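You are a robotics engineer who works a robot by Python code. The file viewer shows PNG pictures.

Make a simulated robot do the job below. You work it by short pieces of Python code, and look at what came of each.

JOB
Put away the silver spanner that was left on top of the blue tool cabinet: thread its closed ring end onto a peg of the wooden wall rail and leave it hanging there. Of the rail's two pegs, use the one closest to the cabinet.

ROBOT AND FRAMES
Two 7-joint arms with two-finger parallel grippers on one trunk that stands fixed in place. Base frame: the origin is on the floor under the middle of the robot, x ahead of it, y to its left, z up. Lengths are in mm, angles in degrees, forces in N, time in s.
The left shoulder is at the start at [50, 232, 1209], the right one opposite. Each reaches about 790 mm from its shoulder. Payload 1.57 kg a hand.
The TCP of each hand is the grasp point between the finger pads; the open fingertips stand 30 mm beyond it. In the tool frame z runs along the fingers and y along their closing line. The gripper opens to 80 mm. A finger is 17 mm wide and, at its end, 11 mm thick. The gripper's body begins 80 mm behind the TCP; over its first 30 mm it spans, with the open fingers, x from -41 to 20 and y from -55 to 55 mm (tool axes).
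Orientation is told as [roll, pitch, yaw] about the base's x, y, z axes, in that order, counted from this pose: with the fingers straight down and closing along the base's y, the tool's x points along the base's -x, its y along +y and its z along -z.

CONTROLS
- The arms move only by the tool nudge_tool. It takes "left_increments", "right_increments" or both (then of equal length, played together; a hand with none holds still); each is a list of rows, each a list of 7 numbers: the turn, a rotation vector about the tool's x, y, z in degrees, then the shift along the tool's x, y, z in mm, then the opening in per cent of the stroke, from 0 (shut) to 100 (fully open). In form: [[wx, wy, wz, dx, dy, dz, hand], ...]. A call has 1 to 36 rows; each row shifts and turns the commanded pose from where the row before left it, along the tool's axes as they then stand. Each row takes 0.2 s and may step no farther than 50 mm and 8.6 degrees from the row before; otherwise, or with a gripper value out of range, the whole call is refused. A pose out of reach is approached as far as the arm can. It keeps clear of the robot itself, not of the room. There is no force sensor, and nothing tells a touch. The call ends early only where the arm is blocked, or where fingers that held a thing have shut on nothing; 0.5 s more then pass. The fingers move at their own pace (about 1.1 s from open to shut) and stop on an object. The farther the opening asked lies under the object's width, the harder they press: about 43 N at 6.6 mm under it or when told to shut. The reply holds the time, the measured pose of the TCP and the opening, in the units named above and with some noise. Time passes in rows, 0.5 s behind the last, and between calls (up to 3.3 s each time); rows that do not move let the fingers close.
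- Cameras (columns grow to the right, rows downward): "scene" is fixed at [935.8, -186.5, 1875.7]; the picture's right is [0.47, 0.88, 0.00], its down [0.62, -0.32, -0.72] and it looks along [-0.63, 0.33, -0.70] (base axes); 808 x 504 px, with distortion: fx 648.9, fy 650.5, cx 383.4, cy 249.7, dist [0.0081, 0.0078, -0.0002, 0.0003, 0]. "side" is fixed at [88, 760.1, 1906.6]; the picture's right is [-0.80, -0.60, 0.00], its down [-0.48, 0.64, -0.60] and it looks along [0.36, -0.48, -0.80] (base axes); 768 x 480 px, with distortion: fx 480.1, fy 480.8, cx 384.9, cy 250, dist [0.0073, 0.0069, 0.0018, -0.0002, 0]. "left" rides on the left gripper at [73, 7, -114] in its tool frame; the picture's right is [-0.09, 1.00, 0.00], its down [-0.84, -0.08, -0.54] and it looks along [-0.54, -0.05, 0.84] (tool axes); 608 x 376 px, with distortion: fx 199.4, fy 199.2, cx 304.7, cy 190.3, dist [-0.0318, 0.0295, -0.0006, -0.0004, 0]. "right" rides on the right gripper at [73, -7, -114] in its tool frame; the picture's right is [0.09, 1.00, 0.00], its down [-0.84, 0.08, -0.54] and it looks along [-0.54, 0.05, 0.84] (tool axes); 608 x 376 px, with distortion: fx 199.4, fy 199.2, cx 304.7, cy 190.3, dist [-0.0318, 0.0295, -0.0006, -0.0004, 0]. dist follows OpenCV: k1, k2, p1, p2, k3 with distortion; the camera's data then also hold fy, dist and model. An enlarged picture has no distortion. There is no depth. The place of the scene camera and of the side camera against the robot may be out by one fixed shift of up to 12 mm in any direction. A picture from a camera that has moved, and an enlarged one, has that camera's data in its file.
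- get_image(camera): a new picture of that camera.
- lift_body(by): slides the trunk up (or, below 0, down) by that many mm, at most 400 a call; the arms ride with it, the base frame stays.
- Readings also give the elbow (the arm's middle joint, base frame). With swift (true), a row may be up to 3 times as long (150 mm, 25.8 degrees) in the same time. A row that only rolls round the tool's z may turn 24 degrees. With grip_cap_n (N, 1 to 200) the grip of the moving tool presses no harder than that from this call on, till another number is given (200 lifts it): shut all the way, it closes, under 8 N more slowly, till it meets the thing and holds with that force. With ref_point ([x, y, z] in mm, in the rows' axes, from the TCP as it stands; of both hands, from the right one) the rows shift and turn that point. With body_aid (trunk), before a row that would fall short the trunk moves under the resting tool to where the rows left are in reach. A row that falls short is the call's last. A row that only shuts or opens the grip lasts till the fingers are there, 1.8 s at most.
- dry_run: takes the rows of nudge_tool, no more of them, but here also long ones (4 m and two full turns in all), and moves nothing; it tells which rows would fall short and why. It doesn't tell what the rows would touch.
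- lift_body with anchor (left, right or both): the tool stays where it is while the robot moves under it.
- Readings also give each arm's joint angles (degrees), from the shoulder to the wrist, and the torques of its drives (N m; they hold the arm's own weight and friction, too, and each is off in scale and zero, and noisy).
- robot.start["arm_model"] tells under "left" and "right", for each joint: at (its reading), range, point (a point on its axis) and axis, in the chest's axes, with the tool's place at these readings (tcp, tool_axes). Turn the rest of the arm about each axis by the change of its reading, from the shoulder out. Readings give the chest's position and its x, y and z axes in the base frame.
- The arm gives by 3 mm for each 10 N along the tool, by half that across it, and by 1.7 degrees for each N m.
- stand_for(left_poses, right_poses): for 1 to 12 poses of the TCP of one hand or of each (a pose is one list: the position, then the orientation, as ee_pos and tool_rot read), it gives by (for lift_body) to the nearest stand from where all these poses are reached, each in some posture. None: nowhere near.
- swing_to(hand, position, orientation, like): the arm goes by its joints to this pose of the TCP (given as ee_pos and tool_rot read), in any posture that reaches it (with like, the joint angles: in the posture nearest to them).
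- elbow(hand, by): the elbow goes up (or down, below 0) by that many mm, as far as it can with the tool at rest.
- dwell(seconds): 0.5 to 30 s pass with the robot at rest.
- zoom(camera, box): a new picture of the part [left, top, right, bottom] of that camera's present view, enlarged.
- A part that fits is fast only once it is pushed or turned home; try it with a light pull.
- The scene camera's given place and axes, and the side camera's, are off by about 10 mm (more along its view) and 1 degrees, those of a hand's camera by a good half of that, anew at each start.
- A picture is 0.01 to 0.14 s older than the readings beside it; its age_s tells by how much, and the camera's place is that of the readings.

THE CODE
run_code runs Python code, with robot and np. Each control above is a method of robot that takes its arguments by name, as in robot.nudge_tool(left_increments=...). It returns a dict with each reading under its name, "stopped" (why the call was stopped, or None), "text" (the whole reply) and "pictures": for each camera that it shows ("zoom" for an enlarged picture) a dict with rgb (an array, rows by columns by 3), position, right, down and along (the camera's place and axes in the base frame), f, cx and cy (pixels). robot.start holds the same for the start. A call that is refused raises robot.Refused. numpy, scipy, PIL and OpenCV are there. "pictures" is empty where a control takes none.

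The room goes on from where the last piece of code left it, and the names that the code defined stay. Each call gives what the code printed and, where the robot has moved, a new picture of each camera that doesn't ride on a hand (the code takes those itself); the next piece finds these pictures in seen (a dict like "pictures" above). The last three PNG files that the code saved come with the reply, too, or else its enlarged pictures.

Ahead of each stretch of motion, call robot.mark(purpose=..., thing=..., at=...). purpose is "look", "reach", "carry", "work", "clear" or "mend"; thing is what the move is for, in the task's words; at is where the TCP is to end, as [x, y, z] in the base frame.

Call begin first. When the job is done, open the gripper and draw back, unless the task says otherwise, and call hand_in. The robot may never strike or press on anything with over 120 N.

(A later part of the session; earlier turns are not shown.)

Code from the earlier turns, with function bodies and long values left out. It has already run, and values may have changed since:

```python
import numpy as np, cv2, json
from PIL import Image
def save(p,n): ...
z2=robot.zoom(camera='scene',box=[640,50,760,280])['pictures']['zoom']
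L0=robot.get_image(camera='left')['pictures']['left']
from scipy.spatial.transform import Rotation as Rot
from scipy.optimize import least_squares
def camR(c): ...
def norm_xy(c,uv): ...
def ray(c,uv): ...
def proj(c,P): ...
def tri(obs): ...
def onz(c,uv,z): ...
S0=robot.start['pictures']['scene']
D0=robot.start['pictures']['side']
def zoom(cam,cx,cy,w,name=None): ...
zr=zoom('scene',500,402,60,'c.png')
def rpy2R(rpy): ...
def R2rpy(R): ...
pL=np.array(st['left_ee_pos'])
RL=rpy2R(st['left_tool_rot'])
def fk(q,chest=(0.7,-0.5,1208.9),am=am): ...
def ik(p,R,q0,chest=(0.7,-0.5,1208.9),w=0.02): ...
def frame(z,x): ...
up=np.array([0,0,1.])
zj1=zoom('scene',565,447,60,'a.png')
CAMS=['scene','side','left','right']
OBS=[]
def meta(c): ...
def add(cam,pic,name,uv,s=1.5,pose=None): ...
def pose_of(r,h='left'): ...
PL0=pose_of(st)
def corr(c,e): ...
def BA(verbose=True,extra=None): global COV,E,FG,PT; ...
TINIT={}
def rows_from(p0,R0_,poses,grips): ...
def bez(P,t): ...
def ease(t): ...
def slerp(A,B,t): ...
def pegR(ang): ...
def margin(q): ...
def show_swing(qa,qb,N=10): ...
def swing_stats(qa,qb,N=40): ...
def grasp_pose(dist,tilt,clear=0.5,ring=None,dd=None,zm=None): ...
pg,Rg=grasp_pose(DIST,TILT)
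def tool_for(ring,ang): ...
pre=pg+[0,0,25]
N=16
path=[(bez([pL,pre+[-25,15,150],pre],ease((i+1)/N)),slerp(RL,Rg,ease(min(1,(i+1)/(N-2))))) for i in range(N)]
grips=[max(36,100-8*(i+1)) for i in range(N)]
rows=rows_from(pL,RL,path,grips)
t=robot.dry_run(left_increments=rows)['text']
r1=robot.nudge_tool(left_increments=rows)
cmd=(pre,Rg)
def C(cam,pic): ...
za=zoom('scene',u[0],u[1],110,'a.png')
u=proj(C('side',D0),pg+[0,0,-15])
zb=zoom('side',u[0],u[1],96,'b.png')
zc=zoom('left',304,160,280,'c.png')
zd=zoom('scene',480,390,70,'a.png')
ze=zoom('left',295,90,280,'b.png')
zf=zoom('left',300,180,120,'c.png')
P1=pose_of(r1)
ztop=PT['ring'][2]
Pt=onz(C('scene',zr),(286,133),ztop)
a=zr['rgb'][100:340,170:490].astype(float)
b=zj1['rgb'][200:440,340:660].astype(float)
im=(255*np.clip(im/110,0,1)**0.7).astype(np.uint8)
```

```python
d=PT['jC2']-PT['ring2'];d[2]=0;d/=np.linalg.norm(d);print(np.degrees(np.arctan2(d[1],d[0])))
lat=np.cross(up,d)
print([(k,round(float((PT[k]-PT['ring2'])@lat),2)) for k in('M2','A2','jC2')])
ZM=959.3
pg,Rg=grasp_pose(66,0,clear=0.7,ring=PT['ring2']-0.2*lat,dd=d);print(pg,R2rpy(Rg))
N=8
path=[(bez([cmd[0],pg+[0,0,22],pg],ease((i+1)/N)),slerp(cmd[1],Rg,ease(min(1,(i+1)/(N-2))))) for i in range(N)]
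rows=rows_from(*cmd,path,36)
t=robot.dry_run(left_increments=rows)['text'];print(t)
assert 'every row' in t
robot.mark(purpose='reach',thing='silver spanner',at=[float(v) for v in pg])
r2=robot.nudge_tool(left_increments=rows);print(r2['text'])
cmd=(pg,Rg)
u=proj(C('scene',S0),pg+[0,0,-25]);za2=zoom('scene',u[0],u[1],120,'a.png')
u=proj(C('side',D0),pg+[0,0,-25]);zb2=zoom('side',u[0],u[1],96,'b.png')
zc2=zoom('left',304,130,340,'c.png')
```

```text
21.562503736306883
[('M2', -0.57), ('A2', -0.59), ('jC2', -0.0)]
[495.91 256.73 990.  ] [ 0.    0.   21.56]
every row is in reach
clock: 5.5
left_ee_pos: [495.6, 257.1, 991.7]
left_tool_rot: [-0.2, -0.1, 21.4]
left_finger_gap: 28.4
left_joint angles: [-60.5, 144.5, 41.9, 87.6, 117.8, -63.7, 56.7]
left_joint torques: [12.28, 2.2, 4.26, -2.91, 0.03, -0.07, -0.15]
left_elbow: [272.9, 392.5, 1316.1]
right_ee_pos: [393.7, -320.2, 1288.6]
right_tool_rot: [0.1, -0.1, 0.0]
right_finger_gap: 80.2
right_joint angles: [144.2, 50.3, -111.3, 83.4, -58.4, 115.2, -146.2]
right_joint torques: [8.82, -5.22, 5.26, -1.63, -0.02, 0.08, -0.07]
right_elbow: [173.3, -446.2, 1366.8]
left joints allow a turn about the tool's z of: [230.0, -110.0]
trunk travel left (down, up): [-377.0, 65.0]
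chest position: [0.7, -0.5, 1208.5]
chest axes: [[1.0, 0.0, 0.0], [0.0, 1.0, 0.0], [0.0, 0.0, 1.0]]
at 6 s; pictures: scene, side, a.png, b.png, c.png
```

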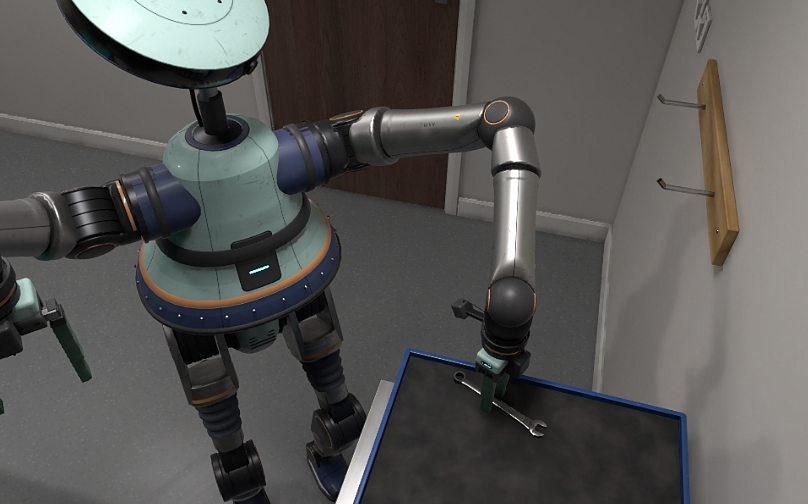

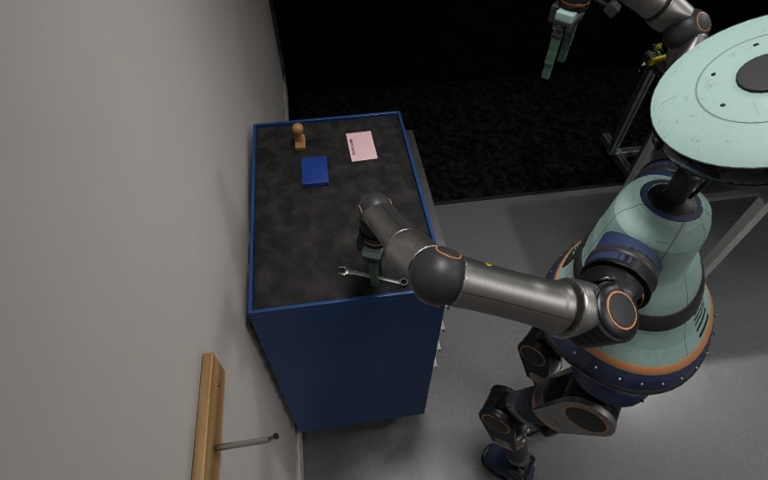

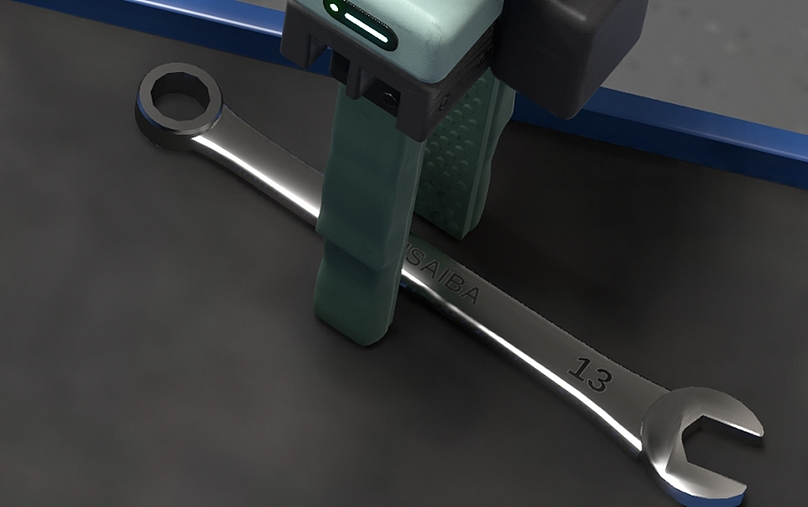

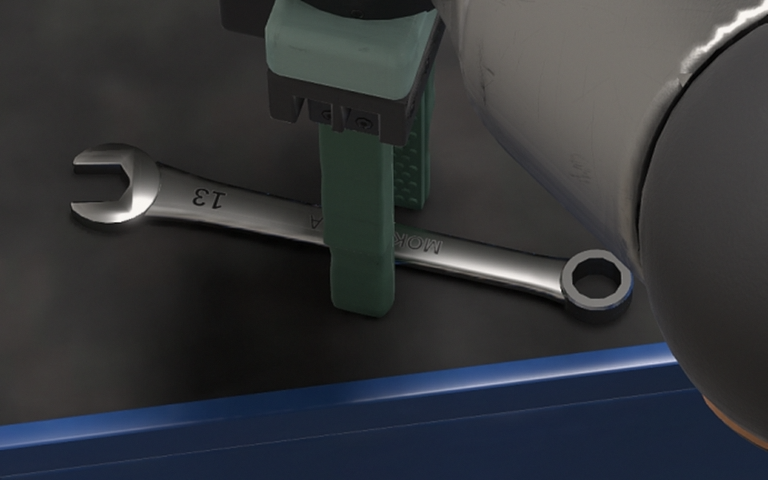

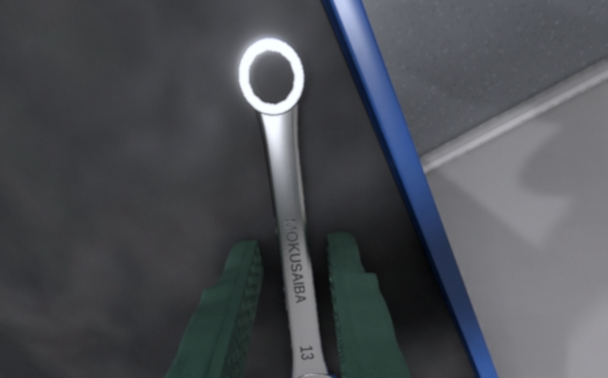

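```python
P2=pose_of(r2)
CAMT=RL.T@(L0['position']-pL);CAMR=camR(L0)@RL
def pose_from_cam(c,gap):
    R=camR(c).T@CAMR;return (np.array(c['position'])-R@CAMT,R,gap)
zq=zoom('left',300,170,120,'c.png')
print(CAMT,P1[1].T@(zf['position']-P1[0]),P2[1].T@(zc2['position']-P2[0]))
print(pose_from_cam(zc2,0)[0],pose_from_cam(zq,0)[0])
add('scene',za2,('F',-1,1),(461,240),3,P2);add('side',zb2,('F',1,-1),(421,210),3,P2)
add('left',zc2,'ring2',(271.5,76.5),1);add('left',zc2,'A2',(299.5,299),1.5)
BA()
u=proj(C('scene',S0),pg+[0,0,-25]);zq1=zoom('scene',u[0],u[1],50)
im=(255*np.clip(zq1['rgb']/110.,0,1)**0.8).astype(np.uint8);Image.fromarray(im).save('a.png')
```

```text
[  73.39    7.83 -114.8 ] [  73.14    7.56 -116.22] [  74.55    5.91 -113.55]
[495.08 254.97 990.39] [495.08 254.97 990.39]
cost 69.65826974453549 dof 92
scene [14.06  3.97 -0.48 -0.63  0.16 -0.61] [2.44 1.77 0.94 0.1  0.13 0.04]
side [-12.2    2.99   1.21  -0.63  -0.39  -0.28] [1.34 1.57 1.33 0.08 0.07 0.05]
left [ 4.22  1.5   7.53  0.11  0.1  -0.42] [0.33 0.55 0.84 0.13 0.1  0.13]
right [ 0.14 -2.75 -3.8  -0.27 -0.46  0.28] [3.46 3.35 4.74 0.32 0.29 0.3 ]
FG [-0.41  0.77 -0.34]
A2 [514.05 263.43 965.84] [0.36 0.33 0.96]
M [538.4  273.07 966.31] [0.45 0.44 1.03]
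M2 [480.56 250.24 966.16] [0.37 0.34 1.01]
base [ 425.44  750.71 1149.38] [0.67 0.78 1.17]
bend [ 368.2   693.77 1150.27] [0.74 0.77 1.3 ]
c1 [343.96 185.1  968.01] [1.08 1.15 1.84]
c2 [664.32 507.1  969.11] [1.19 1.37 1.95]
jA [623.82 315.56 964.73] [0.37 0.38 0.94]
jA2 [566.35 292.2  965.65] [0.4  0.36 0.94]
jB [631.96 304.5  965.38] [0.37 0.38 0.94]
jB2 [574.33 281.61 965.58] [0.4  0.36 0.94]
jC [625.76 308.04 964.28] [0.43 0.46 1.03]
jC2 [567.8  285.38 965.09] [0.4  0.36 0.94]
one [601.66 295.05 965.98] [0.37 0.36 0.93]
ring [490.76 256.27 966.94] [0.71 0.7  1.54]
ring2 [433.49 232.3  968.51] [0.32 0.27 0.97]
screw [ 496.01  679.9  1149.98] [0.74 0.7  1.22]
tip [ 359.28  684.4  1161.92] [0.49 0.53 0.99]
  res 7 left ('F', 1, -1) [-2.63  2.16]
  res 62 side ring2 [4.93 0.86]
  res 71 left ring2 [0.84 1.97]
at 6 s; pictures: c.png, a.png
```

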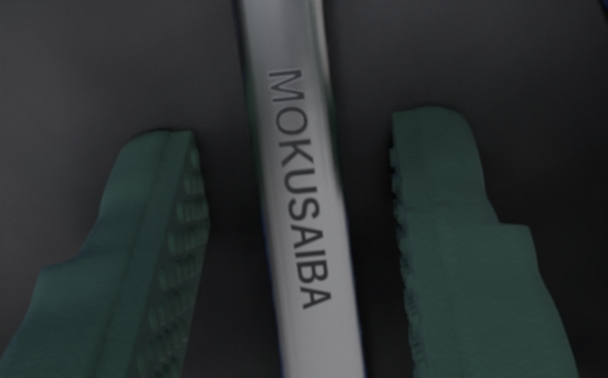

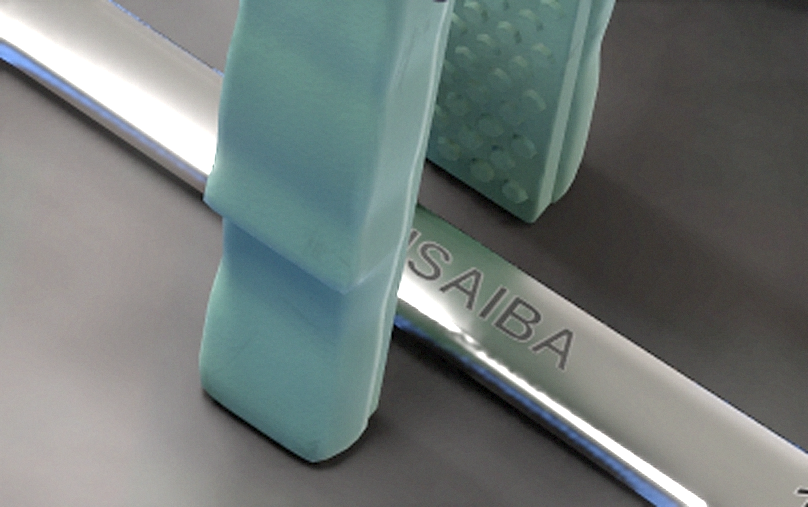

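```python
# stops: true left-hand pose is unknown, read twice (TCP reading and the hand camera's place)
CAMT=np.array([73.,7.,-114.])
STOPS={}
def add_stop(P,campic,name): STOPS[name]=(P,meta(campic))
add_stop(PL0,L0,'s0');add_stop(P1,zf,'s1');add_stop(P2,zc2,'s2')
def stop_of(o):
    cam,pic,nme,uv,s,pose=o
    for k,(P,c) in STOPS.items():
        if pose is P: return k
        if cam=='left' and np.allclose(pic['position'],c['position'],atol=.01): return k
    return None
def BA2(verbose=True,extra=None,show=None):
    global E,PT,FG,SP,HC,SD
    names=sorted({o[2] for o in OBS if isinstance(o[2],str)});sk=list(STOPS);so=[stop_of(o) for o in OBS]
    x0=[np.concatenate([E[c] for c in CAMS]),FG,np.zeros(6),np.zeros(6*len(sk))]
    for nme in names:
        oo=[o for o in OBS if o[2]==nme]
        x0.append(PT[nme] if nme in PT else TINIT[nme] if nme in TINIT else tri([(C(o[0],o[1]),o[3]) for o in oo])[0])
    x0=np.concatenate(x0);b=33+6*len(sk)
    def unpack(x): return {c:x[6*i:6*i+6] for i,c in enumerate(CAMS)},x[24:27],x[27:33],{k:x[33+6*i:39+6*i] for i,k in enumerate(sk)},{n_:x[b+3*i:b+3+3*i] for i,n_ in enumerate(names)}
    rv=lambda v: Rot.from_rotvec(np.radians(v)).as_matrix()
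    def poses(ds): return {k:(STOPS[k][0][0]+ds[k][:3],rv(ds[k][3:])@STOPS[k][0][1],STOPS[k][0][2]) for k in sk}
    Rfix=[camR(o[1]) for o in OBS];Rst={k:camR(STOPS[k][1]) for k in sk}
    def f(x):
        e,fg,c0,ds,pt=unpack(x);sp=poses(ds);r=[];Re={c:rv(e[c][3:]) for c in CAMS}
        for (cam,pic,nme,uv,s,pose),k,Rc in zip(OBS,so,Rfix):
            if k: pose=sp[k]
            if isinstance(nme,tuple): P=pose[0]+pose[1]@np.array([(8.5+fg[0])*nme[1],(pose[2]/2+fg[1])*nme[2],30+fg[2]])
            elif nme.startswith('T_'): P=pose[0]+pose[1]@pt[nme]
            else: P=pt[nme]
            pos=pic['position']
            if cam=='left': pos=pose[0]+pose[1]@CAMT;Rc=CAMR@pose[1].T
            p=Re[cam]@(Rc@(P-pos)-e[cam][:3]);xx,yy=p[:2]/p[2]
            if 'dist' in pic:
                k1,k2,p1,p2,k3=pic['dist'];r2_=xx*xx+yy*yy;s_=1+k1*r2_+k2*r2_*r2_
                xx,yy=xx*s_+2*p1*xx*yy+p2*(r2_+2*xx*xx),yy*s_+p1*(r2_+2*yy*yy)+2*p2*xx*yy
            r.append((np.array([pic['f']*xx+pic['cx'],pic.get('fy',pic['f'])*yy+pic['cy']])-uv)/s)
        for c in CAMS: r.append(e[c]/(np.array([10,10,15,.8,.8,.8]) if c in('scene','side') else np.array([4,4,7,.5,.5,.5])))
        r.append((fg-[0,.5,0])/np.array([.5,.7,.5]));r.append(c0/np.array([.4,.4,.4,.2,.2,.2]))
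        for k in sk:
            r.append(ds[k]/np.array([.7,.7,.7,.15,.15,.15]));p,R,_=sp[k];c=STOPS[k][1]
            r.append((p+R@(CAMT+c0[:3])-c['position'])/.6)
            r.append(Rot.from_matrix((rv(c0[3:])@CAMR@R.T)@Rst[k].T).as_rotvec(degrees=True)/.12)
        if extra: r.append(np.array(extra(pt)))
        return np.concatenate(r)
    s=least_squares(f,x0);E,FG,c0,ds,PT=unpack(s.x);SP=poses(ds);SD=unpack(np.sqrt(np.diag(np.linalg.inv(s.jac.T@s.jac))))
    if verbose:
        print('cost',2*s.cost,'dof',len(s.fun)-len(s.x))
        for c in CAMS[:3]: print(c,E[c],SD[0][c])
        print('FG',FG,'c0',c0)
        for k in sk: print(k,SP[k][0],ds[k])
        for n_ in names:
            if show is None or n_ in show or n_.startswith('T_'): print(n_,PT[n_],SD[4][n_])
        for i,o in enumerate(OBS):
            if np.abs(s.fun[2*i:2*i+2]).max()>1.5: print('  res',i,o[0],o[2],s.fun[2*i:2*i+2]*o[4])
def HCAM(pic,k):
    c=dict(pic);p,R,_=SP[k];c['position']=p+R@CAMT;c['right'],c['down'],c['along']=CAMR@R.T;return corr(c,E['left'])
add('scene',zq1,('F',-1,1),(529,225),4,P2);add('scene',zq1,('F',-1,-1),(377,412),5,P2)
add('left',zq,('F',1,-1),(192,131),2,P2);add('left',zq,('F',1,1),(392,112),2,P2);add('left',zq,'M2',(285.5,84),2);add('left',zq,'A2',(316,299),2)
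add('side',zb2,'ring2',(596,280),2)
BA2()
```

```text
cost 53.39652254791939 dof 124
scene [12.86  4.34 -0.46 -0.66  0.09 -0.56] [2.65 2.04 1.03 0.12 0.14 0.07]
side [-11.78   2.45   0.64  -0.6   -0.37  -0.3 ] [1.79 1.93 1.48 0.1  0.09 0.06]
left [ 4.24  1.75  6.31  0.14  0.02 -0.42] [0.45 0.59 0.69 0.18 0.15 0.15]
FG [-0.3   0.8  -0.03] c0 [ 0.24  0.13 -0.31 -0.02  0.02  0.01]
s0 [ 332.73  418.49 1336.6 ] [-0.37  0.19  0.7  -0.02 -0.01 -0.01]
s1 [ 538.81  273.98 1014.91] [-0.09 -0.02  0.91 -0.13 -0.   -0.03]
s2 [495.46 256.2  991.02] [-0.14 -0.9  -0.68  0.08  0.   -0.02]
A2 [514.05 263.95 966.39] [0.48 0.43 0.84]
M [538.38 273.4  966.55] [0.56 0.54 0.95]
M2 [480.43 250.5  966.31] [0.46 0.41 0.86]
base [ 425.31  751.04 1150.2 ] [0.85 0.92 1.14]
bend [ 368.07  694.06 1150.96] [0.9  0.89 1.27]
c1 [343.99 185.29 968.33] [1.12 1.18 1.78]
c2 [664.43 507.39 969.78] [1.26 1.44 1.93]
jA [623.81 315.9  965.02] [0.51 0.52 0.88]
jA2 [566.21 292.53 965.66] [0.53 0.51 0.88]
jB [631.94 304.84 965.66] [0.51 0.51 0.88]
jB2 [574.2  281.95 965.59] [0.53 0.5  0.88]
jC [625.78 308.34 964.66] [0.56 0.58 0.98]
jC2 [567.67 285.71 965.1 ] [0.53 0.5  0.88]
one [601.64 295.39 966.24] [0.5  0.49 0.87]
ring [490.97 256.38 967.61] [0.8  0.77 1.48]
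ring2 [433.87 232.78 968.85] [0.47 0.41 0.82]
screw [ 495.93  680.18 1150.85] [0.88 0.84 1.19]
tip [ 359.13  684.69 1162.61] [0.7  0.7  0.95]
  res 62 side ring2 [3.34 0.22]
at 6 s; pictures: none, as the robot has not moved
```

```python
robot.mark(purpose='reach',thing='silver spanner',at=[float(v) for v in pg])
r3=robot.nudge_tool(left_increments=[[0,0,0,0,0,0,0]]);print(r3['text'][:330])
u=proj(C('scene',S0),pg+[0,0,-25]);za3=zoom('scene',u[0],u[1],130,'a.png')
u=proj(C('side',D0),pg+[0,0,-25]);zb3=zoom('side',u[0],u[1],96,'b.png')
zc3=zoom('left',304,130,380,'c.png')
```

```text
clock: 6.3
left_ee_pos: [495.8, 257.2, 991.7]
left_tool_rot: [-0.2, -0.1, 21.4]
left_finger_gap: 12.2
left_joint angles: [-60.6, 144.5, 41.9, 87.6, 117.8, -63.7, 56.7]
left_joint torques: [12.47, 1.38, 3.95, -2.31, 0.03, -0.1, -0.12]
left_elbow: [272.9, 392.5, 1316.1]
right_ee_pos: [393.6, -320.2, 1288.6]
right_tool_rot: [0.1, -
at 6 s; pictures: scene, side, a.png, b.png, c.png
```

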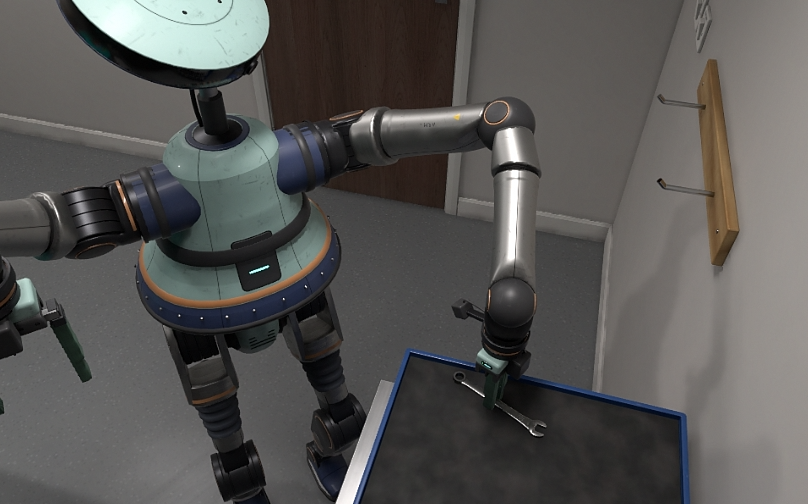

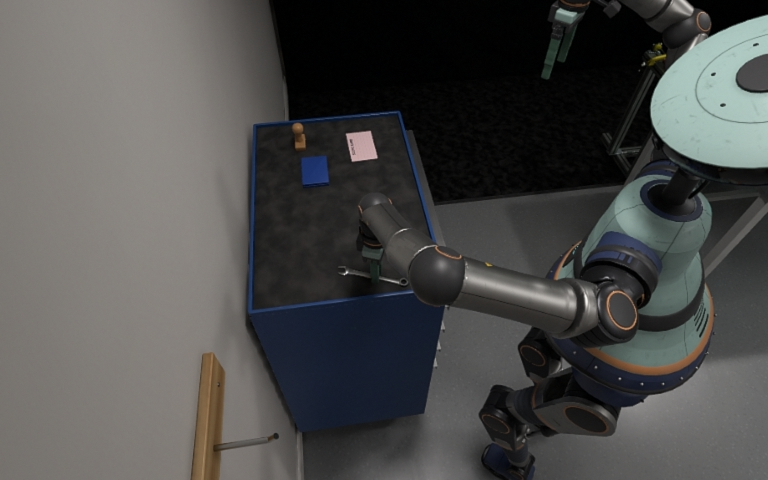

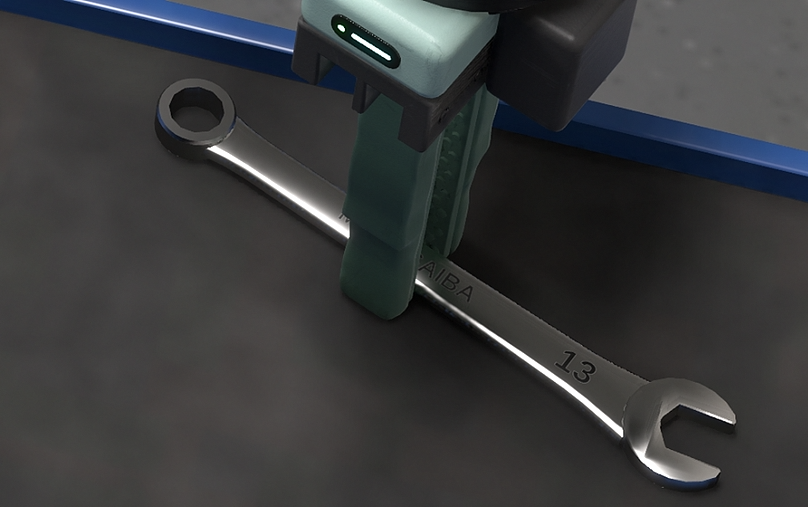

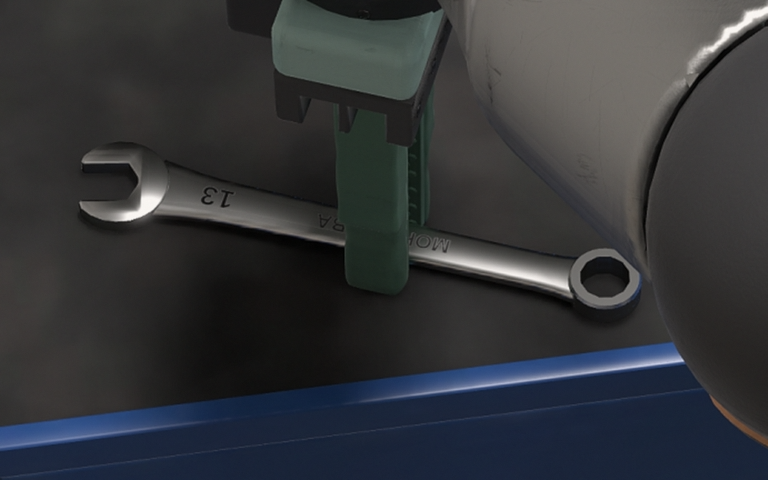

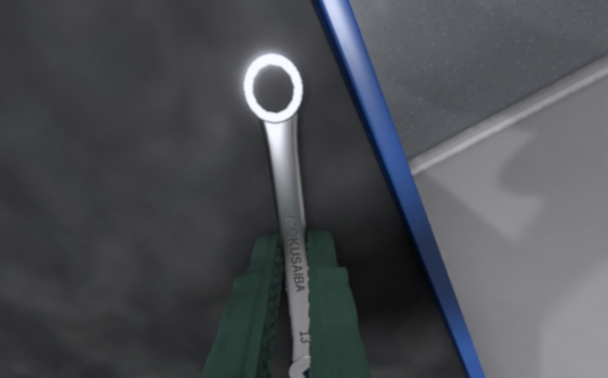

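```python
zring0=zoom('left',283,50,110)
ringT=np.array([66,0,26.7]);Rts=np.eye(3)
n=PT['base']-PT['bend'];print(n);n[2]=0;n/=np.linalg.norm(n)
tdir=PT['bend']-PT['tip'];tu=tdir/np.linalg.norm(tdir);print(n,tu,np.linalg.norm(tdir),np.degrees(np.arcsin(-tu[2])))
tip2=onz(C('scene',z2),(477,102),PT['tip'][2]);print('far peg tip',tip2)
pA,RA=tool_for(PT['tip']-25*tu,42)
def trap(t,a=0.25):
    t=min(max(t,0),1);v=1/(1-a)
    return v*t*t/(2*a) if t<a else 1-v*(1-t)**2/(2*a) if t>1-a else v*(t-a/2)
N=30
path=[(bez([pg,pg+[0,0,170],pA-130*tu+[50,-50,-25],pA],trap((i+1)/N,0.3)),slerp(Rg,RA,trap((i+1-2)/(N-3),0.22))) for i in range(N)]
rows=rows_from(*cmd,path,0)
for (p,R),rw in zip(path,rows):
    pts=[p+R@v for v in ([78,0,31],[-98,0,31],[73,7,-114])]
    print(p,round(np.linalg.norm(rw[:3]),1),round(np.linalg.norm(rw[3:6]),1),'rail',[round((PT['base']-x)@n) for x in pts],'peg',[round(min(np.linalg.norm(x-PT['tip']),np.linalg.norm(x-tip2))) for x in pts],'z',[round(x[2]) for x in pts])
rest=[tool_for(PT['bend']-5*tu,42),tool_for(PT['bend'],21),tool_for(PT['bend']+6*n,2),tool_for(PT['bend']+45*n,0),tool_for(PT['bend']-60*n,0)]
print(robot.dry_run(left_increments=rows_from(*cmd,path+rest,0))['text'])
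```

```text
[57.24 56.98 -0.76]
[0.71 0.71 0.  ] [ 0.51  0.54 -0.67] 17.420141274677373 41.97089483686482
far peg tip [ 149.32  897.19 1162.61]
[495.91 256.73 991.35] 0.0 1.3 rail [370, 209, 363] peg [504, 496, 457] z [960, 960, 1105]
[495.84 256.81 995.36] 0.0 4.0 rail [370, 209, 363] peg [502, 495, 456] z [964, 964, 1109]
[ 495.56  257.15 1001.94] 0.6 6.6 rail [370, 209, 363] peg [498, 493, 455] z [971, 971, 1116]
[ 494.81  258.04 1010.94] 1.9 9.1 rail [369, 210, 362] peg [491, 490, 452] z [980, 980, 1125]
[ 493.26  259.89 1022.16] 3.2 11.5 rail [367, 212, 360] peg [481, 488, 448] z [992, 990, 1137]
[ 490.53  263.19 1035.32] 4.4 13.8 rail [363, 215, 358] peg [467, 485, 442] z [1006, 1002, 1151]
[ 486.2   268.48 1050.08] 5.7 16.3 rail [358, 219, 355] peg [448, 481, 434] z [1022, 1016, 1167]
[ 479.84  276.34 1066.07] 7.0 18.9 rail [350, 224, 351] peg [425, 476, 424] z [1040, 1029, 1184]
[ 471.08  287.36 1082.84] 7.5 21.9 rail [341, 230, 346] peg [398, 466, 411] z [1060, 1043, 1202]
[ 460.26  301.25 1099.04] 7.5 23.9 rail [331, 236, 341] peg [369, 454, 397] z [1079, 1056, 1220]
[ 448.12  317.18 1113.63] 7.5 24.8 rail [319, 242, 335] peg [340, 438, 382] z [1097, 1068, 1236]
[ 434.96  334.91 1126.62] 7.5 25.6 rail [306, 248, 329] peg [310, 421, 366] z [1114, 1077, 1250]
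[ 421.05  354.19 1138.01] 7.5 26.4 rail [292, 253, 322] peg [280, 402, 349] z [1130, 1084, 1263]
[ 406.69  374.78 1147.82] 7.5 27.0 rail [278, 258, 315] peg [251, 381, 333] z [1144, 1090, 1274]
[ 392.16  396.43 1156.05] 7.5 27.3 rail [263, 262, 308] peg [222, 358, 316] z [1157, 1094, 1284]
[ 377.74  418.9  1162.7 ] 7.5 27.5 rail [247, 266, 301] peg [195, 335, 300] z [1168, 1096, 1292]
[ 363.72  441.94 1167.78] 7.5 27.4 rail [232, 268, 293] peg [170, 311, 285] z [1178, 1097, 1298]
[ 350.38  465.3  1171.28] 7.5 27.1 rail [216, 268, 285] peg [146, 288, 270] z [1186, 1097, 1302]
[ 338.01  488.74 1173.23] 7.5 26.6 rail [200, 268, 276] peg [124, 265, 255] z [1192, 1095, 1305]
[ 326.9   512.02 1173.62] 7.5 25.8 rail [184, 266, 267] peg [104, 243, 241] z [1196, 1092, 1305]
[ 317.32  534.88 1172.46] 7.5 24.8 rail [168, 262, 258] peg [86, 222, 227] z [1199, 1088, 1305]
[ 309.95  555.87 1169.94] 7.5 22.4 rail [153, 256, 249] peg [71, 205, 215] z [1199, 1083, 1302]
[ 304.99  573.75 1166.57] 7.5 18.9 rail [140, 250, 241] peg [59, 192, 204] z [1199, 1077, 1299]
[ 302.    588.63 1162.79] 7.0 15.6 rail [129, 244, 234] peg [49, 182, 195] z [1197, 1071, 1295]
[ 300.49  600.7  1158.97] 5.7 12.8 rail [120, 237, 228] peg [41, 176, 186] z [1195, 1067, 1290]
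[ 300.01  610.19 1155.41] 4.4 10.1 rail [113, 231, 222] peg [35, 171, 179] z [1192, 1062, 1286]
[ 300.13  617.31 1152.38] 3.2 7.7 rail [108, 226, 218] peg [30, 168, 174] z [1189, 1059, 1283]
[ 300.48  622.24 1150.08] 1.9 5.5 rail [104, 222, 215] peg [27, 166, 170] z [1187, 1057, 1281]
[ 300.81  625.13 1148.64] 0.6 3.3 rail [102, 220, 213] peg [25, 166, 167] z [1186, 1055, 1279]
[ 300.94  626.09 1148.15] 0.0 1.1 rail [101, 219, 212] peg [24, 165, 166] z [1185, 1055, 1279]
every row is in reach
at 6 s; pictures: scene, side, 063_zoom.png
```

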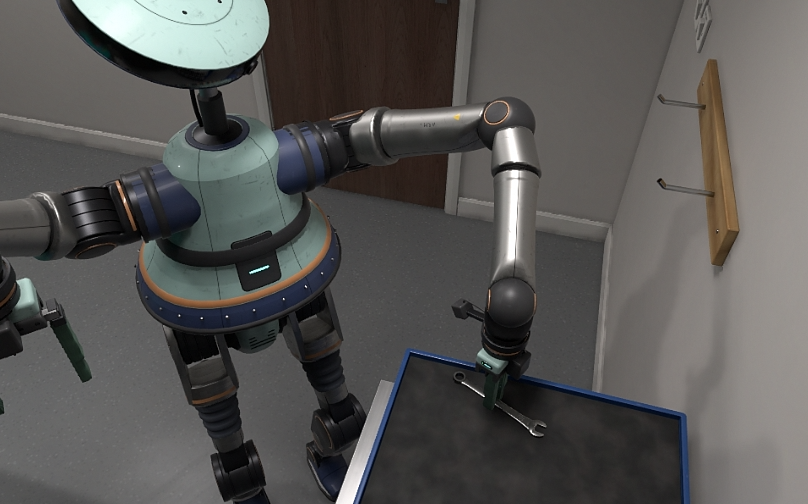

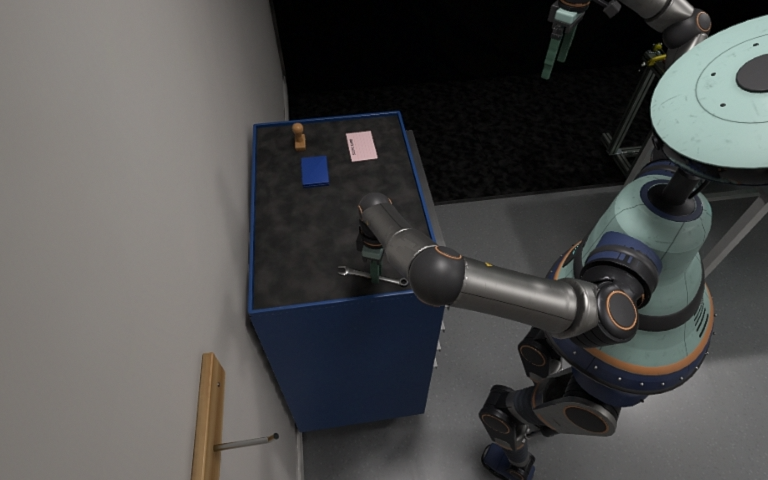

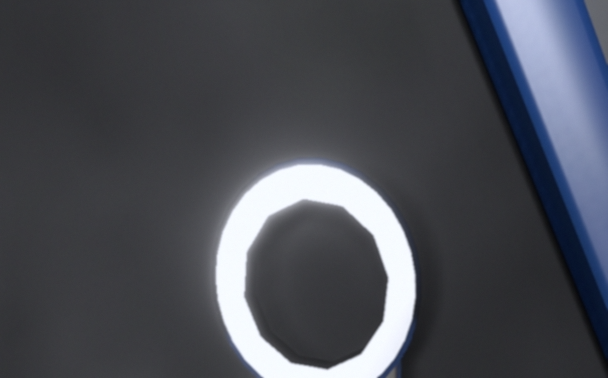

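```python
robot.mark(purpose='carry',thing='silver spanner',at=[float(v) for v in pA])
pl=pg+[-4,5,42]
path=[(bez([pg,pg+[0,0,22],pl],ease((i+1)/5)),Rg) for i in range(5)]
r4=robot.nudge_tool(left_increments=rows_from(*cmd,path,0));cmd=path[-1];print(r4['stopped'],r4['text'][:260])
zring1=zoom('left',283,50,110,'c.png')
u=proj(C('scene',S0),pl+[0,0,-25]);za4=zoom('scene',u[0]+5,u[1]+3,140,'a.png')
```

```text
None clock: 7.6
left_ee_pos: [491.1, 260.7, 1033.0]
left_tool_rot: [-0.2, -0.1, 21.4]
left_finger_gap: 12.2
left_joint angles: [-55.1, 142.8, 42.8, 88.7, 119.8, -68.8, 55.7]
left_joint torques: [12.04, 1.96, 4.51, -3.03, 0.08, -0.18, -0.16]
left_elbow: [258.5, 399.
at 8 s; pictures: scene, side, c.png, a.png
```

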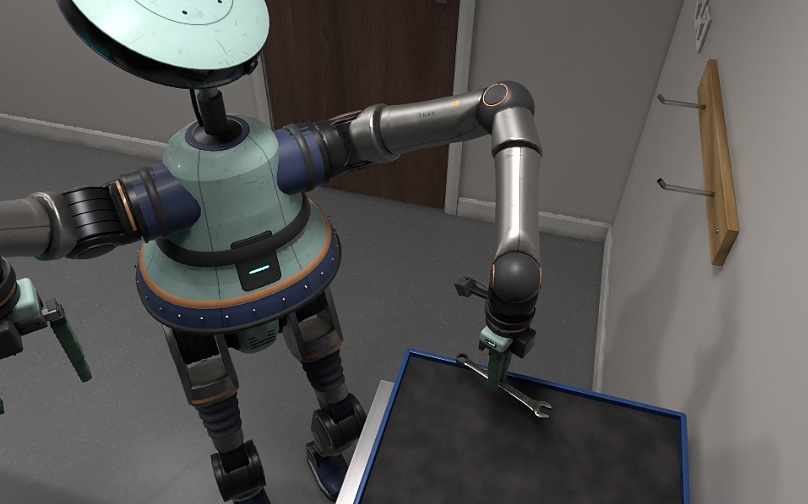

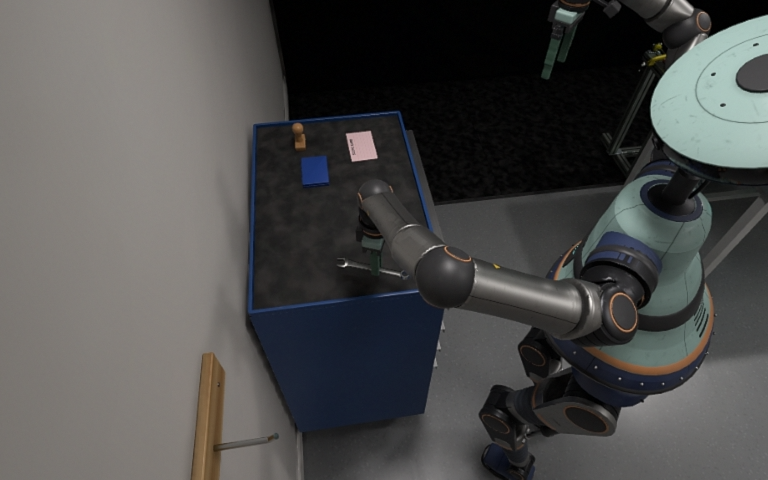

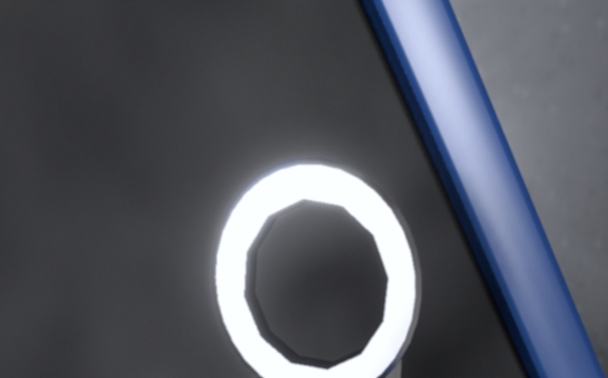

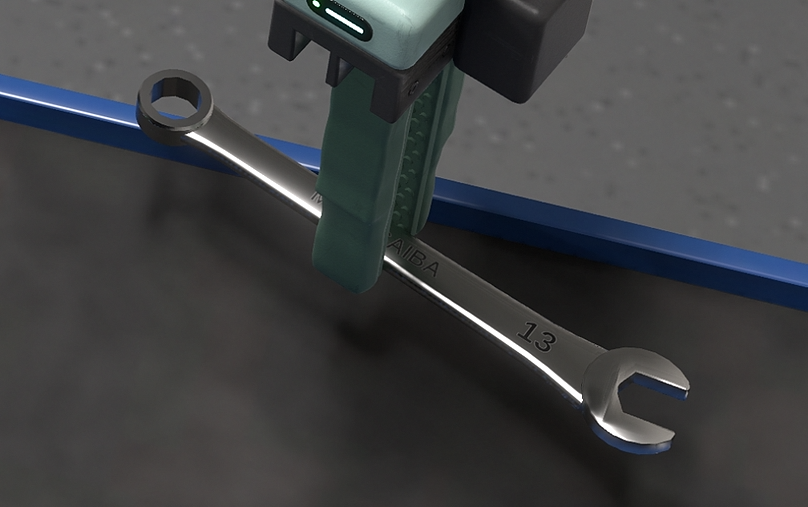

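```python
N=26
path=[(bez([pl,pl+[-20,25,120],pA-130*tu+[50,-50,-25],pA],trap((i+1)/N,0.3)),slerp(Rg,RA,trap((i+1)/(N-1),0.2))) for i in range(N)]
rows=rows_from(*cmd,path,0)
print(max(np.linalg.norm(r_[:3]) for r_ in rows),min(np.linalg.norm(p+R@ringT-PT['tip']) for p,R in path),min((p+R@[-98,0,31])[2] for p,R in path))
t=robot.dry_run(left_increments=rows_from(*cmd,path+rest,0))['text'];print(t);assert 'every row' in t
robot.mark(purpose='carry',thing='silver spanner',at=[float(v) for v in pA])
r5=robot.nudge_tool(left_increments=rows);cmd=path[-1];print(r5['stopped'],r5['text']);print(pA,R2rpy(RA))
u=proj(C('scene',S0),PT['tip']-12*tu);za5=zoom('scene',u[0],u[1],80,'a.png')
u=proj(C('side',D0),PT['tip']-12*tu);zb5=zoom('side',u[0],u[1],80,'b.png')
zc5=zoom('left',283,65,130,'c.png')
```

```text
7.936628560750204 24.999999999999908 1002.1492219449917
every row is in reach
None clock: 13.3
left_ee_pos: [301.6, 626.7, 1147.4]
left_tool_rot: [-0.2, 47.8, -135.2]
left_finger_gap: 12.2
left_joint angles: [54.2, 130.5, -57.9, 119.4, 72.7, -48.3, -123.9]
left_joint torques: [0.23, 6.72, 5.28, -2.84, -0.37, 0.45, -0.16]
left_elbow: [-90.9, 465.2, 1318.3]
right_ee_pos: [393.7, -320.2, 1288.6]
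right_tool_rot: [0.1, -0.1, 0.0]
right_finger_gap: 80.2
right_joint angles: [144.3, 50.3, -111.3, 83.3, -58.4, 115.3, -146.2]
right_joint torques: [8.96, -5.35, 5.07, -1.69, -0.06, 0.11, -0.07]
right_elbow: [174.8, -449.1, 1366.0]
left joints allow a turn about the tool's z of: [60.0, -310.0]
trunk travel left (down, up): [-377.0, 65.0]
chest position: [0.7, -0.8, 1208.4]
chest axes: [[1.0, 0.0, 0.0], [0.0, 1.0, 0.0], [0.0, 0.0, 1.0]]
[ 300.94  626.09 1148.15] [   0.     48.   -135.13]
at 13 s; pictures: scene, side, a.png, b.png, c.png
```

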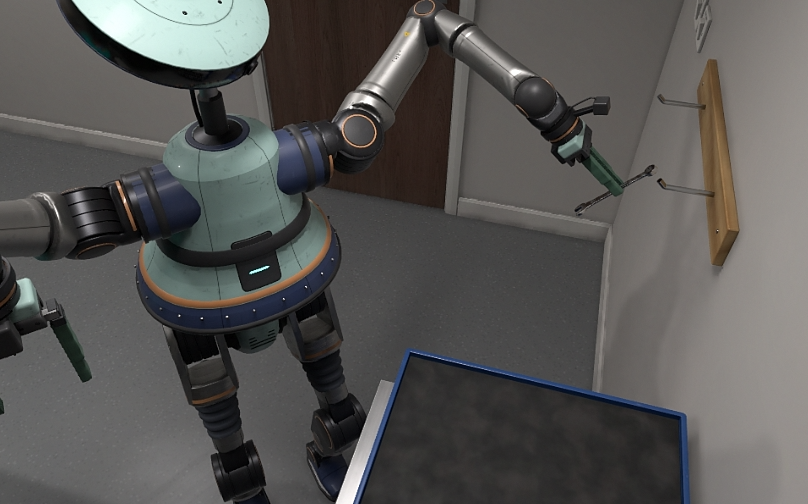

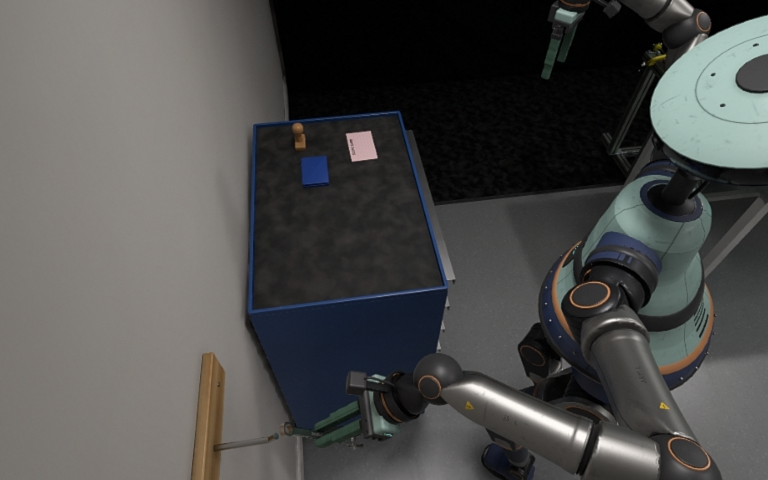

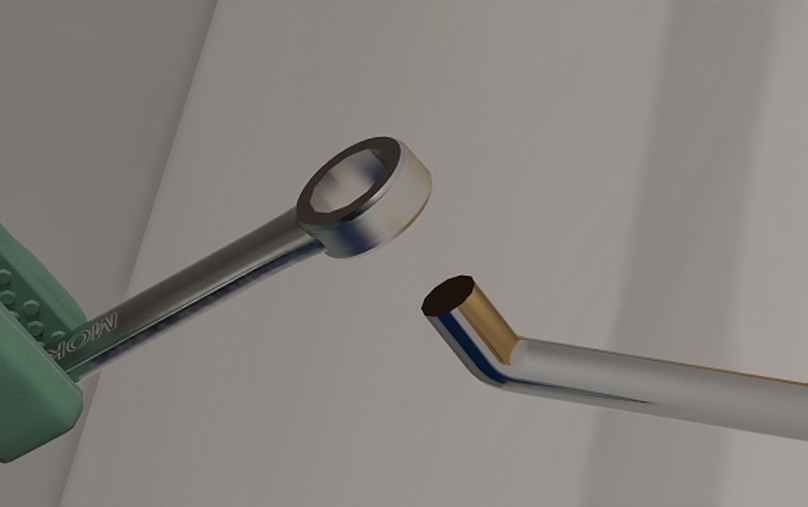

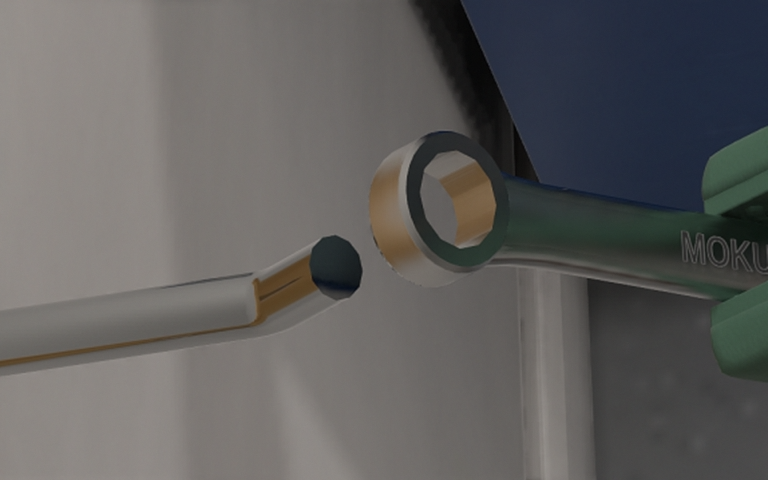

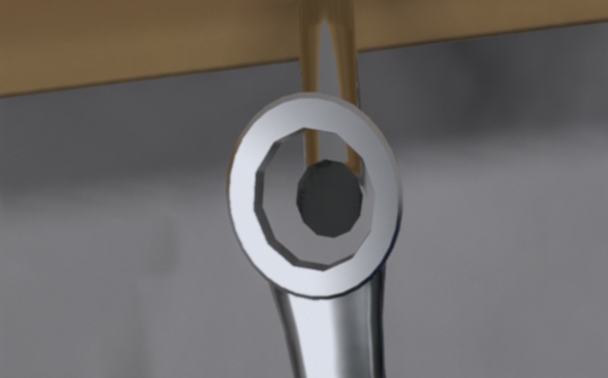

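```python
P5=pose_of(r5);add_stop(P5,zc5,'s5');P4=pose_of(r4);add_stop(P4,zring1,'s4')
TINIT['T_ring']=np.array([66,0,22.2])
add('scene',za5,'T_ring',(348,181),1.5,P5);add('side',zb5,'T_ring',(458,199.5),1.5,P5);add('left',zc5,'T_ring',(314,198),1.5,P5)
add('scene',za5,'tip',(447.5,296),1.5);add('side',zb5,'tip',(336,267),1.5);add('left',zc5,'tip',(329,198.5),1.5)
add('scene',za4,'T_ring',(175.5,98),1.5,P4);add('left',zring1,'T_ring',(316.5,285.5),2,P4)
BA2(show=['tip','bend','base','screw'])
p5,R5,_=SP['s5'];rt=p5+R5@PT['T_ring']
print('tip from ring top, tool axes',R5.T@(PT['tip']-rt))
a,_=tri([(C('scene',za5),(348,181)),(C('side',zb5),(458,199.5))]);b,_=tri([(C('scene',za5),(447.5,296)),(C('side',zb5),(336,267))]);print(R5.T@(b-a))
# sizes
hc=HCAM(zc5,'s5')
def onplane(c,uv,P,nn):
    o,dd=ray(c,uv);return o+dd*((P-o)@nn)/(dd@nn)
sc=C('side',zb5)
print('peg dia',np.linalg.norm(onplane(sc,(333,236),PT['tip'],R5[:,2])-onplane(sc,(339,299),PT['tip'],R5[:,2])))
print('hole',np.linalg.norm(onplane(sc,(455,150),rt,R5[:,2])-onplane(sc,(461,249),rt,R5[:,2])))
print('hole hc',np.linalg.norm(onplane(hc,(304,128),rt,R5[:,2])-onplane(hc,(323,270),rt,R5[:,2])))
tdir=PT['bend']-PT['tip'];print(tdir,R5.T@tdir,PT['base']-PT['bend'])
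def draw_peg(pic,cam,name,extra=()):
    im=np.ascontiguousarray(pic['rgb']).copy()
    for A,B in ((PT['tip'],PT['bend']),(PT['bend'],PT['base'])):
        v=np.cross(B-A,A-cam['position']);v/=np.linalg.norm(v)
        for s_ in (-4.75,0,4.75):
            cv2.line(im,tuple(int(round(x*8)) for x in proj(cam,A+s_*v)),tuple(int(round(x*8)) for x in proj(cam,B+s_*v)),(255,0,0),1,cv2.LINE_AA,3)
    Image.fromarray(im).save(name)
draw_peg(za5,C('scene',za5),'a.png');draw_peg(zb5,sc,'b.png');draw_peg(zc5,hc,'c.png')
```

```text
cost 60.6055911450464 dof 149
scene [13.46  4.23 -0.43 -0.65  0.13 -0.55] [2.39 1.94 0.98 0.11 0.13 0.06]
side [-11.25   3.2    0.72  -0.63  -0.34  -0.29] [1.55 1.73 1.25 0.09 0.08 0.06]
left [ 4.34  1.64  6.32  0.16  0.05 -0.38] [0.43 0.54 0.67 0.17 0.14 0.13]
FG [-0.29  0.81  0.07] c0 [ 0.1  -0.08 -0.45 -0.    0.01  0.01]
s0 [ 332.52  418.59 1336.47] [-0.58  0.29  0.57 -0.02 -0.   -0.01]
s1 [ 538.69  274.02 1014.82] [-0.21  0.02  0.82 -0.14 -0.   -0.04]
s2 [495.34 256.21 990.93] [-0.26 -0.89 -0.77  0.07  0.   -0.03]
s5 [ 300.94  626.7  1147.73] [-0.66  0.    0.33 -0.03 -0.1  -0.02]
s4 [ 491.34  260.63 1032.98] [ 0.24 -0.07 -0.02  0.   -0.01 -0.01]
T_ring [66.26  0.22 20.71] [0.25 0.22 0.78]
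base [ 424.93  751.09 1149.82] [0.68 0.75 0.94]
bend [ 367.68  694.09 1150.6 ] [0.75 0.75 1.1 ]
screw [ 495.59  680.24 1150.5 ] [0.77 0.68 1.04]
tip [ 358.8   684.72 1162.25] [0.48 0.48 0.68]
  res 62 side ring2 [3.4  0.29]
tip from ring top, tool axes [-0.51 -0.45 30.29]
[-0.49 -0.57 30.27]
peg dia 9.627923461075861
hole 15.012530961656735
hole hc 14.513334062780853
[  8.88   9.38 -11.65] [ 0.03 -0.36 17.39] [57.24 57.   -0.78]
at 13 s; pictures: a.png, b.png, c.png
```

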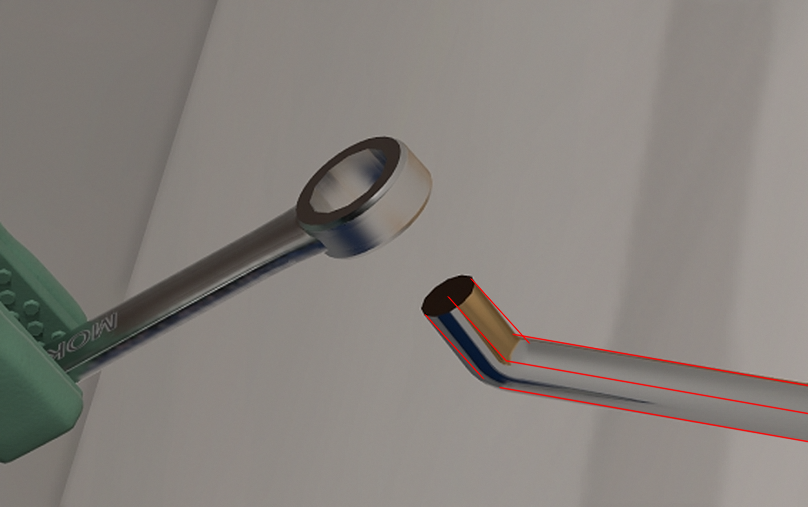

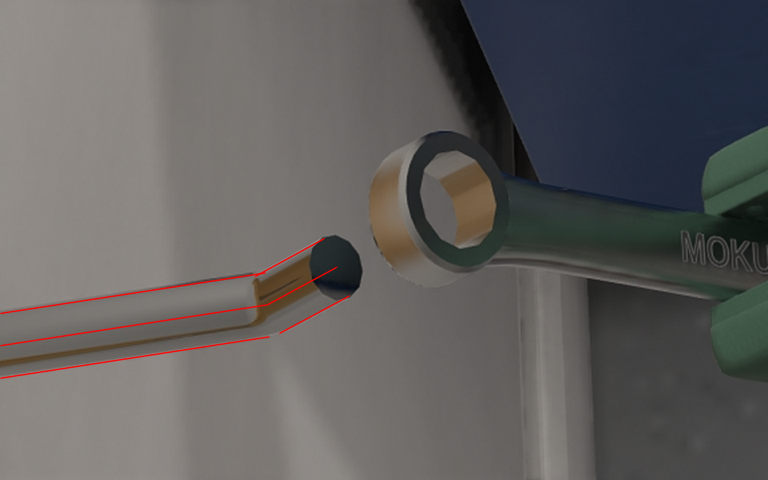

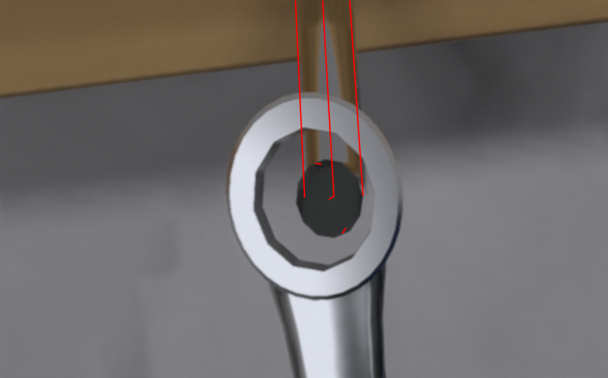

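```python
n=np.array([1,1,0])/np.sqrt(2);lat=np.cross(up,n)
TIP=PT['tip'].copy()
BEND=TIP+12.2*n-11.7*up+0.1*lat
tu=(BEND-TIP)/np.linalg.norm(BEND-TIP);A0=np.degrees(np.arcsin(-tu[2]));print(A0)
ringT=PT['T_ring']+[0,0,4.55]
delta=(p5+R5@ringT)-(cmd[0]+cmd[1]@ringT);print('delta',delta)
# best ring angle and height at each place along the bend (2-D: along n, up)
t2=np.array([tu@n,tu[2]]);cl=np.vstack([-np.outer(np.linspace(0,17,120),t2),np.outer(np.linspace(0,30,200),[1,0])])
def clear2(c,ang):
    a=np.radians(ang);ax=np.array([np.cos(a),-np.sin(a)]);rad=np.array([np.sin(a),np.cos(a)])
    u_=np.abs((cl-c)@ax);v_=np.abs((cl-c)@rad)
    return np.hypot(np.maximum(u_-4.55,0),np.maximum(7.0-v_,0)).min()-4.8
m=np.radians(A0/2);axm=np.array([np.cos(m),-np.sin(m)]);rdm=np.array([np.sin(m),np.cos(m)])
tab=[]
for s_ in np.arange(-9,9.1,1):
    best=max((clear2(s_*axm+h*rdm,a),h,a) for h in np.arange(0,4.5,.1) for a in np.arange(0,A0+.1,1))
    tab.append((s_,)+best);print(np.array(tab[-1]))
def tool_cmd(ring,ang): return tool_for(ring-delta,ang)
ring_now=p5+R5@ringT;goal=BEND-8*tu
N=10;path=[]
for i in range(N):
    t=trap((i+1)/N,0.3);path.append(tool_cmd(bez([ring_now,TIP-14*tu,TIP-3*tu,goal],t),42))
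robot.mark(purpose='carry',thing='silver spanner onto the peg closest to the cabinet',at=[float(v) for v in tool_cmd(BEND+42*n-2*up,0)[0]])
r6=robot.nudge_tool(left_increments=rows_from(*cmd,path,0));cmd=path[-1];print(r6['stopped'],r6['text'][:270]);print(cmd[0])
def look(P):
    u=proj(C('scene',S0),P);a=zoom('scene',u[0],u[1],80,'a.png')
    u=proj(C('side',D0),P);b=zoom('side',u[0],u[1],80,'b.png')
    return a,b,zoom('left',283,65,130,'c.png')
za6,zb6,zc6=look(goal)
```

```text
43.800556852883645
delta [ 0.03  0.7  -0.58]
[-9.    2.12  3.6  43.  ]
[-8.    2.12  3.2  43.  ]
[-7.    2.12  2.8  43.  ]
[-6.    1.96  2.4  41.  ]
[-5.    1.64  2.   38.  ]
[-4.    1.39  1.7  35.  ]
[-3.    1.24  1.5  32.  ]
[-2.    1.12  1.3  28.  ]
[-1.    1.06  1.2  25.  ]
[ 0.    1.01  1.1  22.  ]
[ 1.    1.05  1.2  19.  ]
[ 2.    1.11  1.3  16.  ]
[ 3.    1.24  1.5  12.  ]
[4.   1.42 1.7  9.  ]
[5.   1.66 2.   6.  ]
[6.   1.94 2.5  2.  ]
[7.   2.19 2.8  0.  ]
[8.   2.19 3.2  0.  ]
[9.   2.18 3.6  0.  ]
None clock: 15.5
left_ee_pos: [318.9, 645.3, 1123.8]
left_tool_rot: [-0.1, 47.8, -135.1]
left_finger_gap: 12.2
left_joint angles: [52.3, 125.5, -60.3, 114.9, 68.3, -45.9, -122.0]
left_joint torques: [0.11, 6.91, 5.86, -2.46, -0.41, 0.24, -0.18]
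left_elbow: [-68.6, 480.8, 131
[ 318.49  644.13 1124.33]
at 16 s; pictures: scene, side, a.png, b.png, c.png
```

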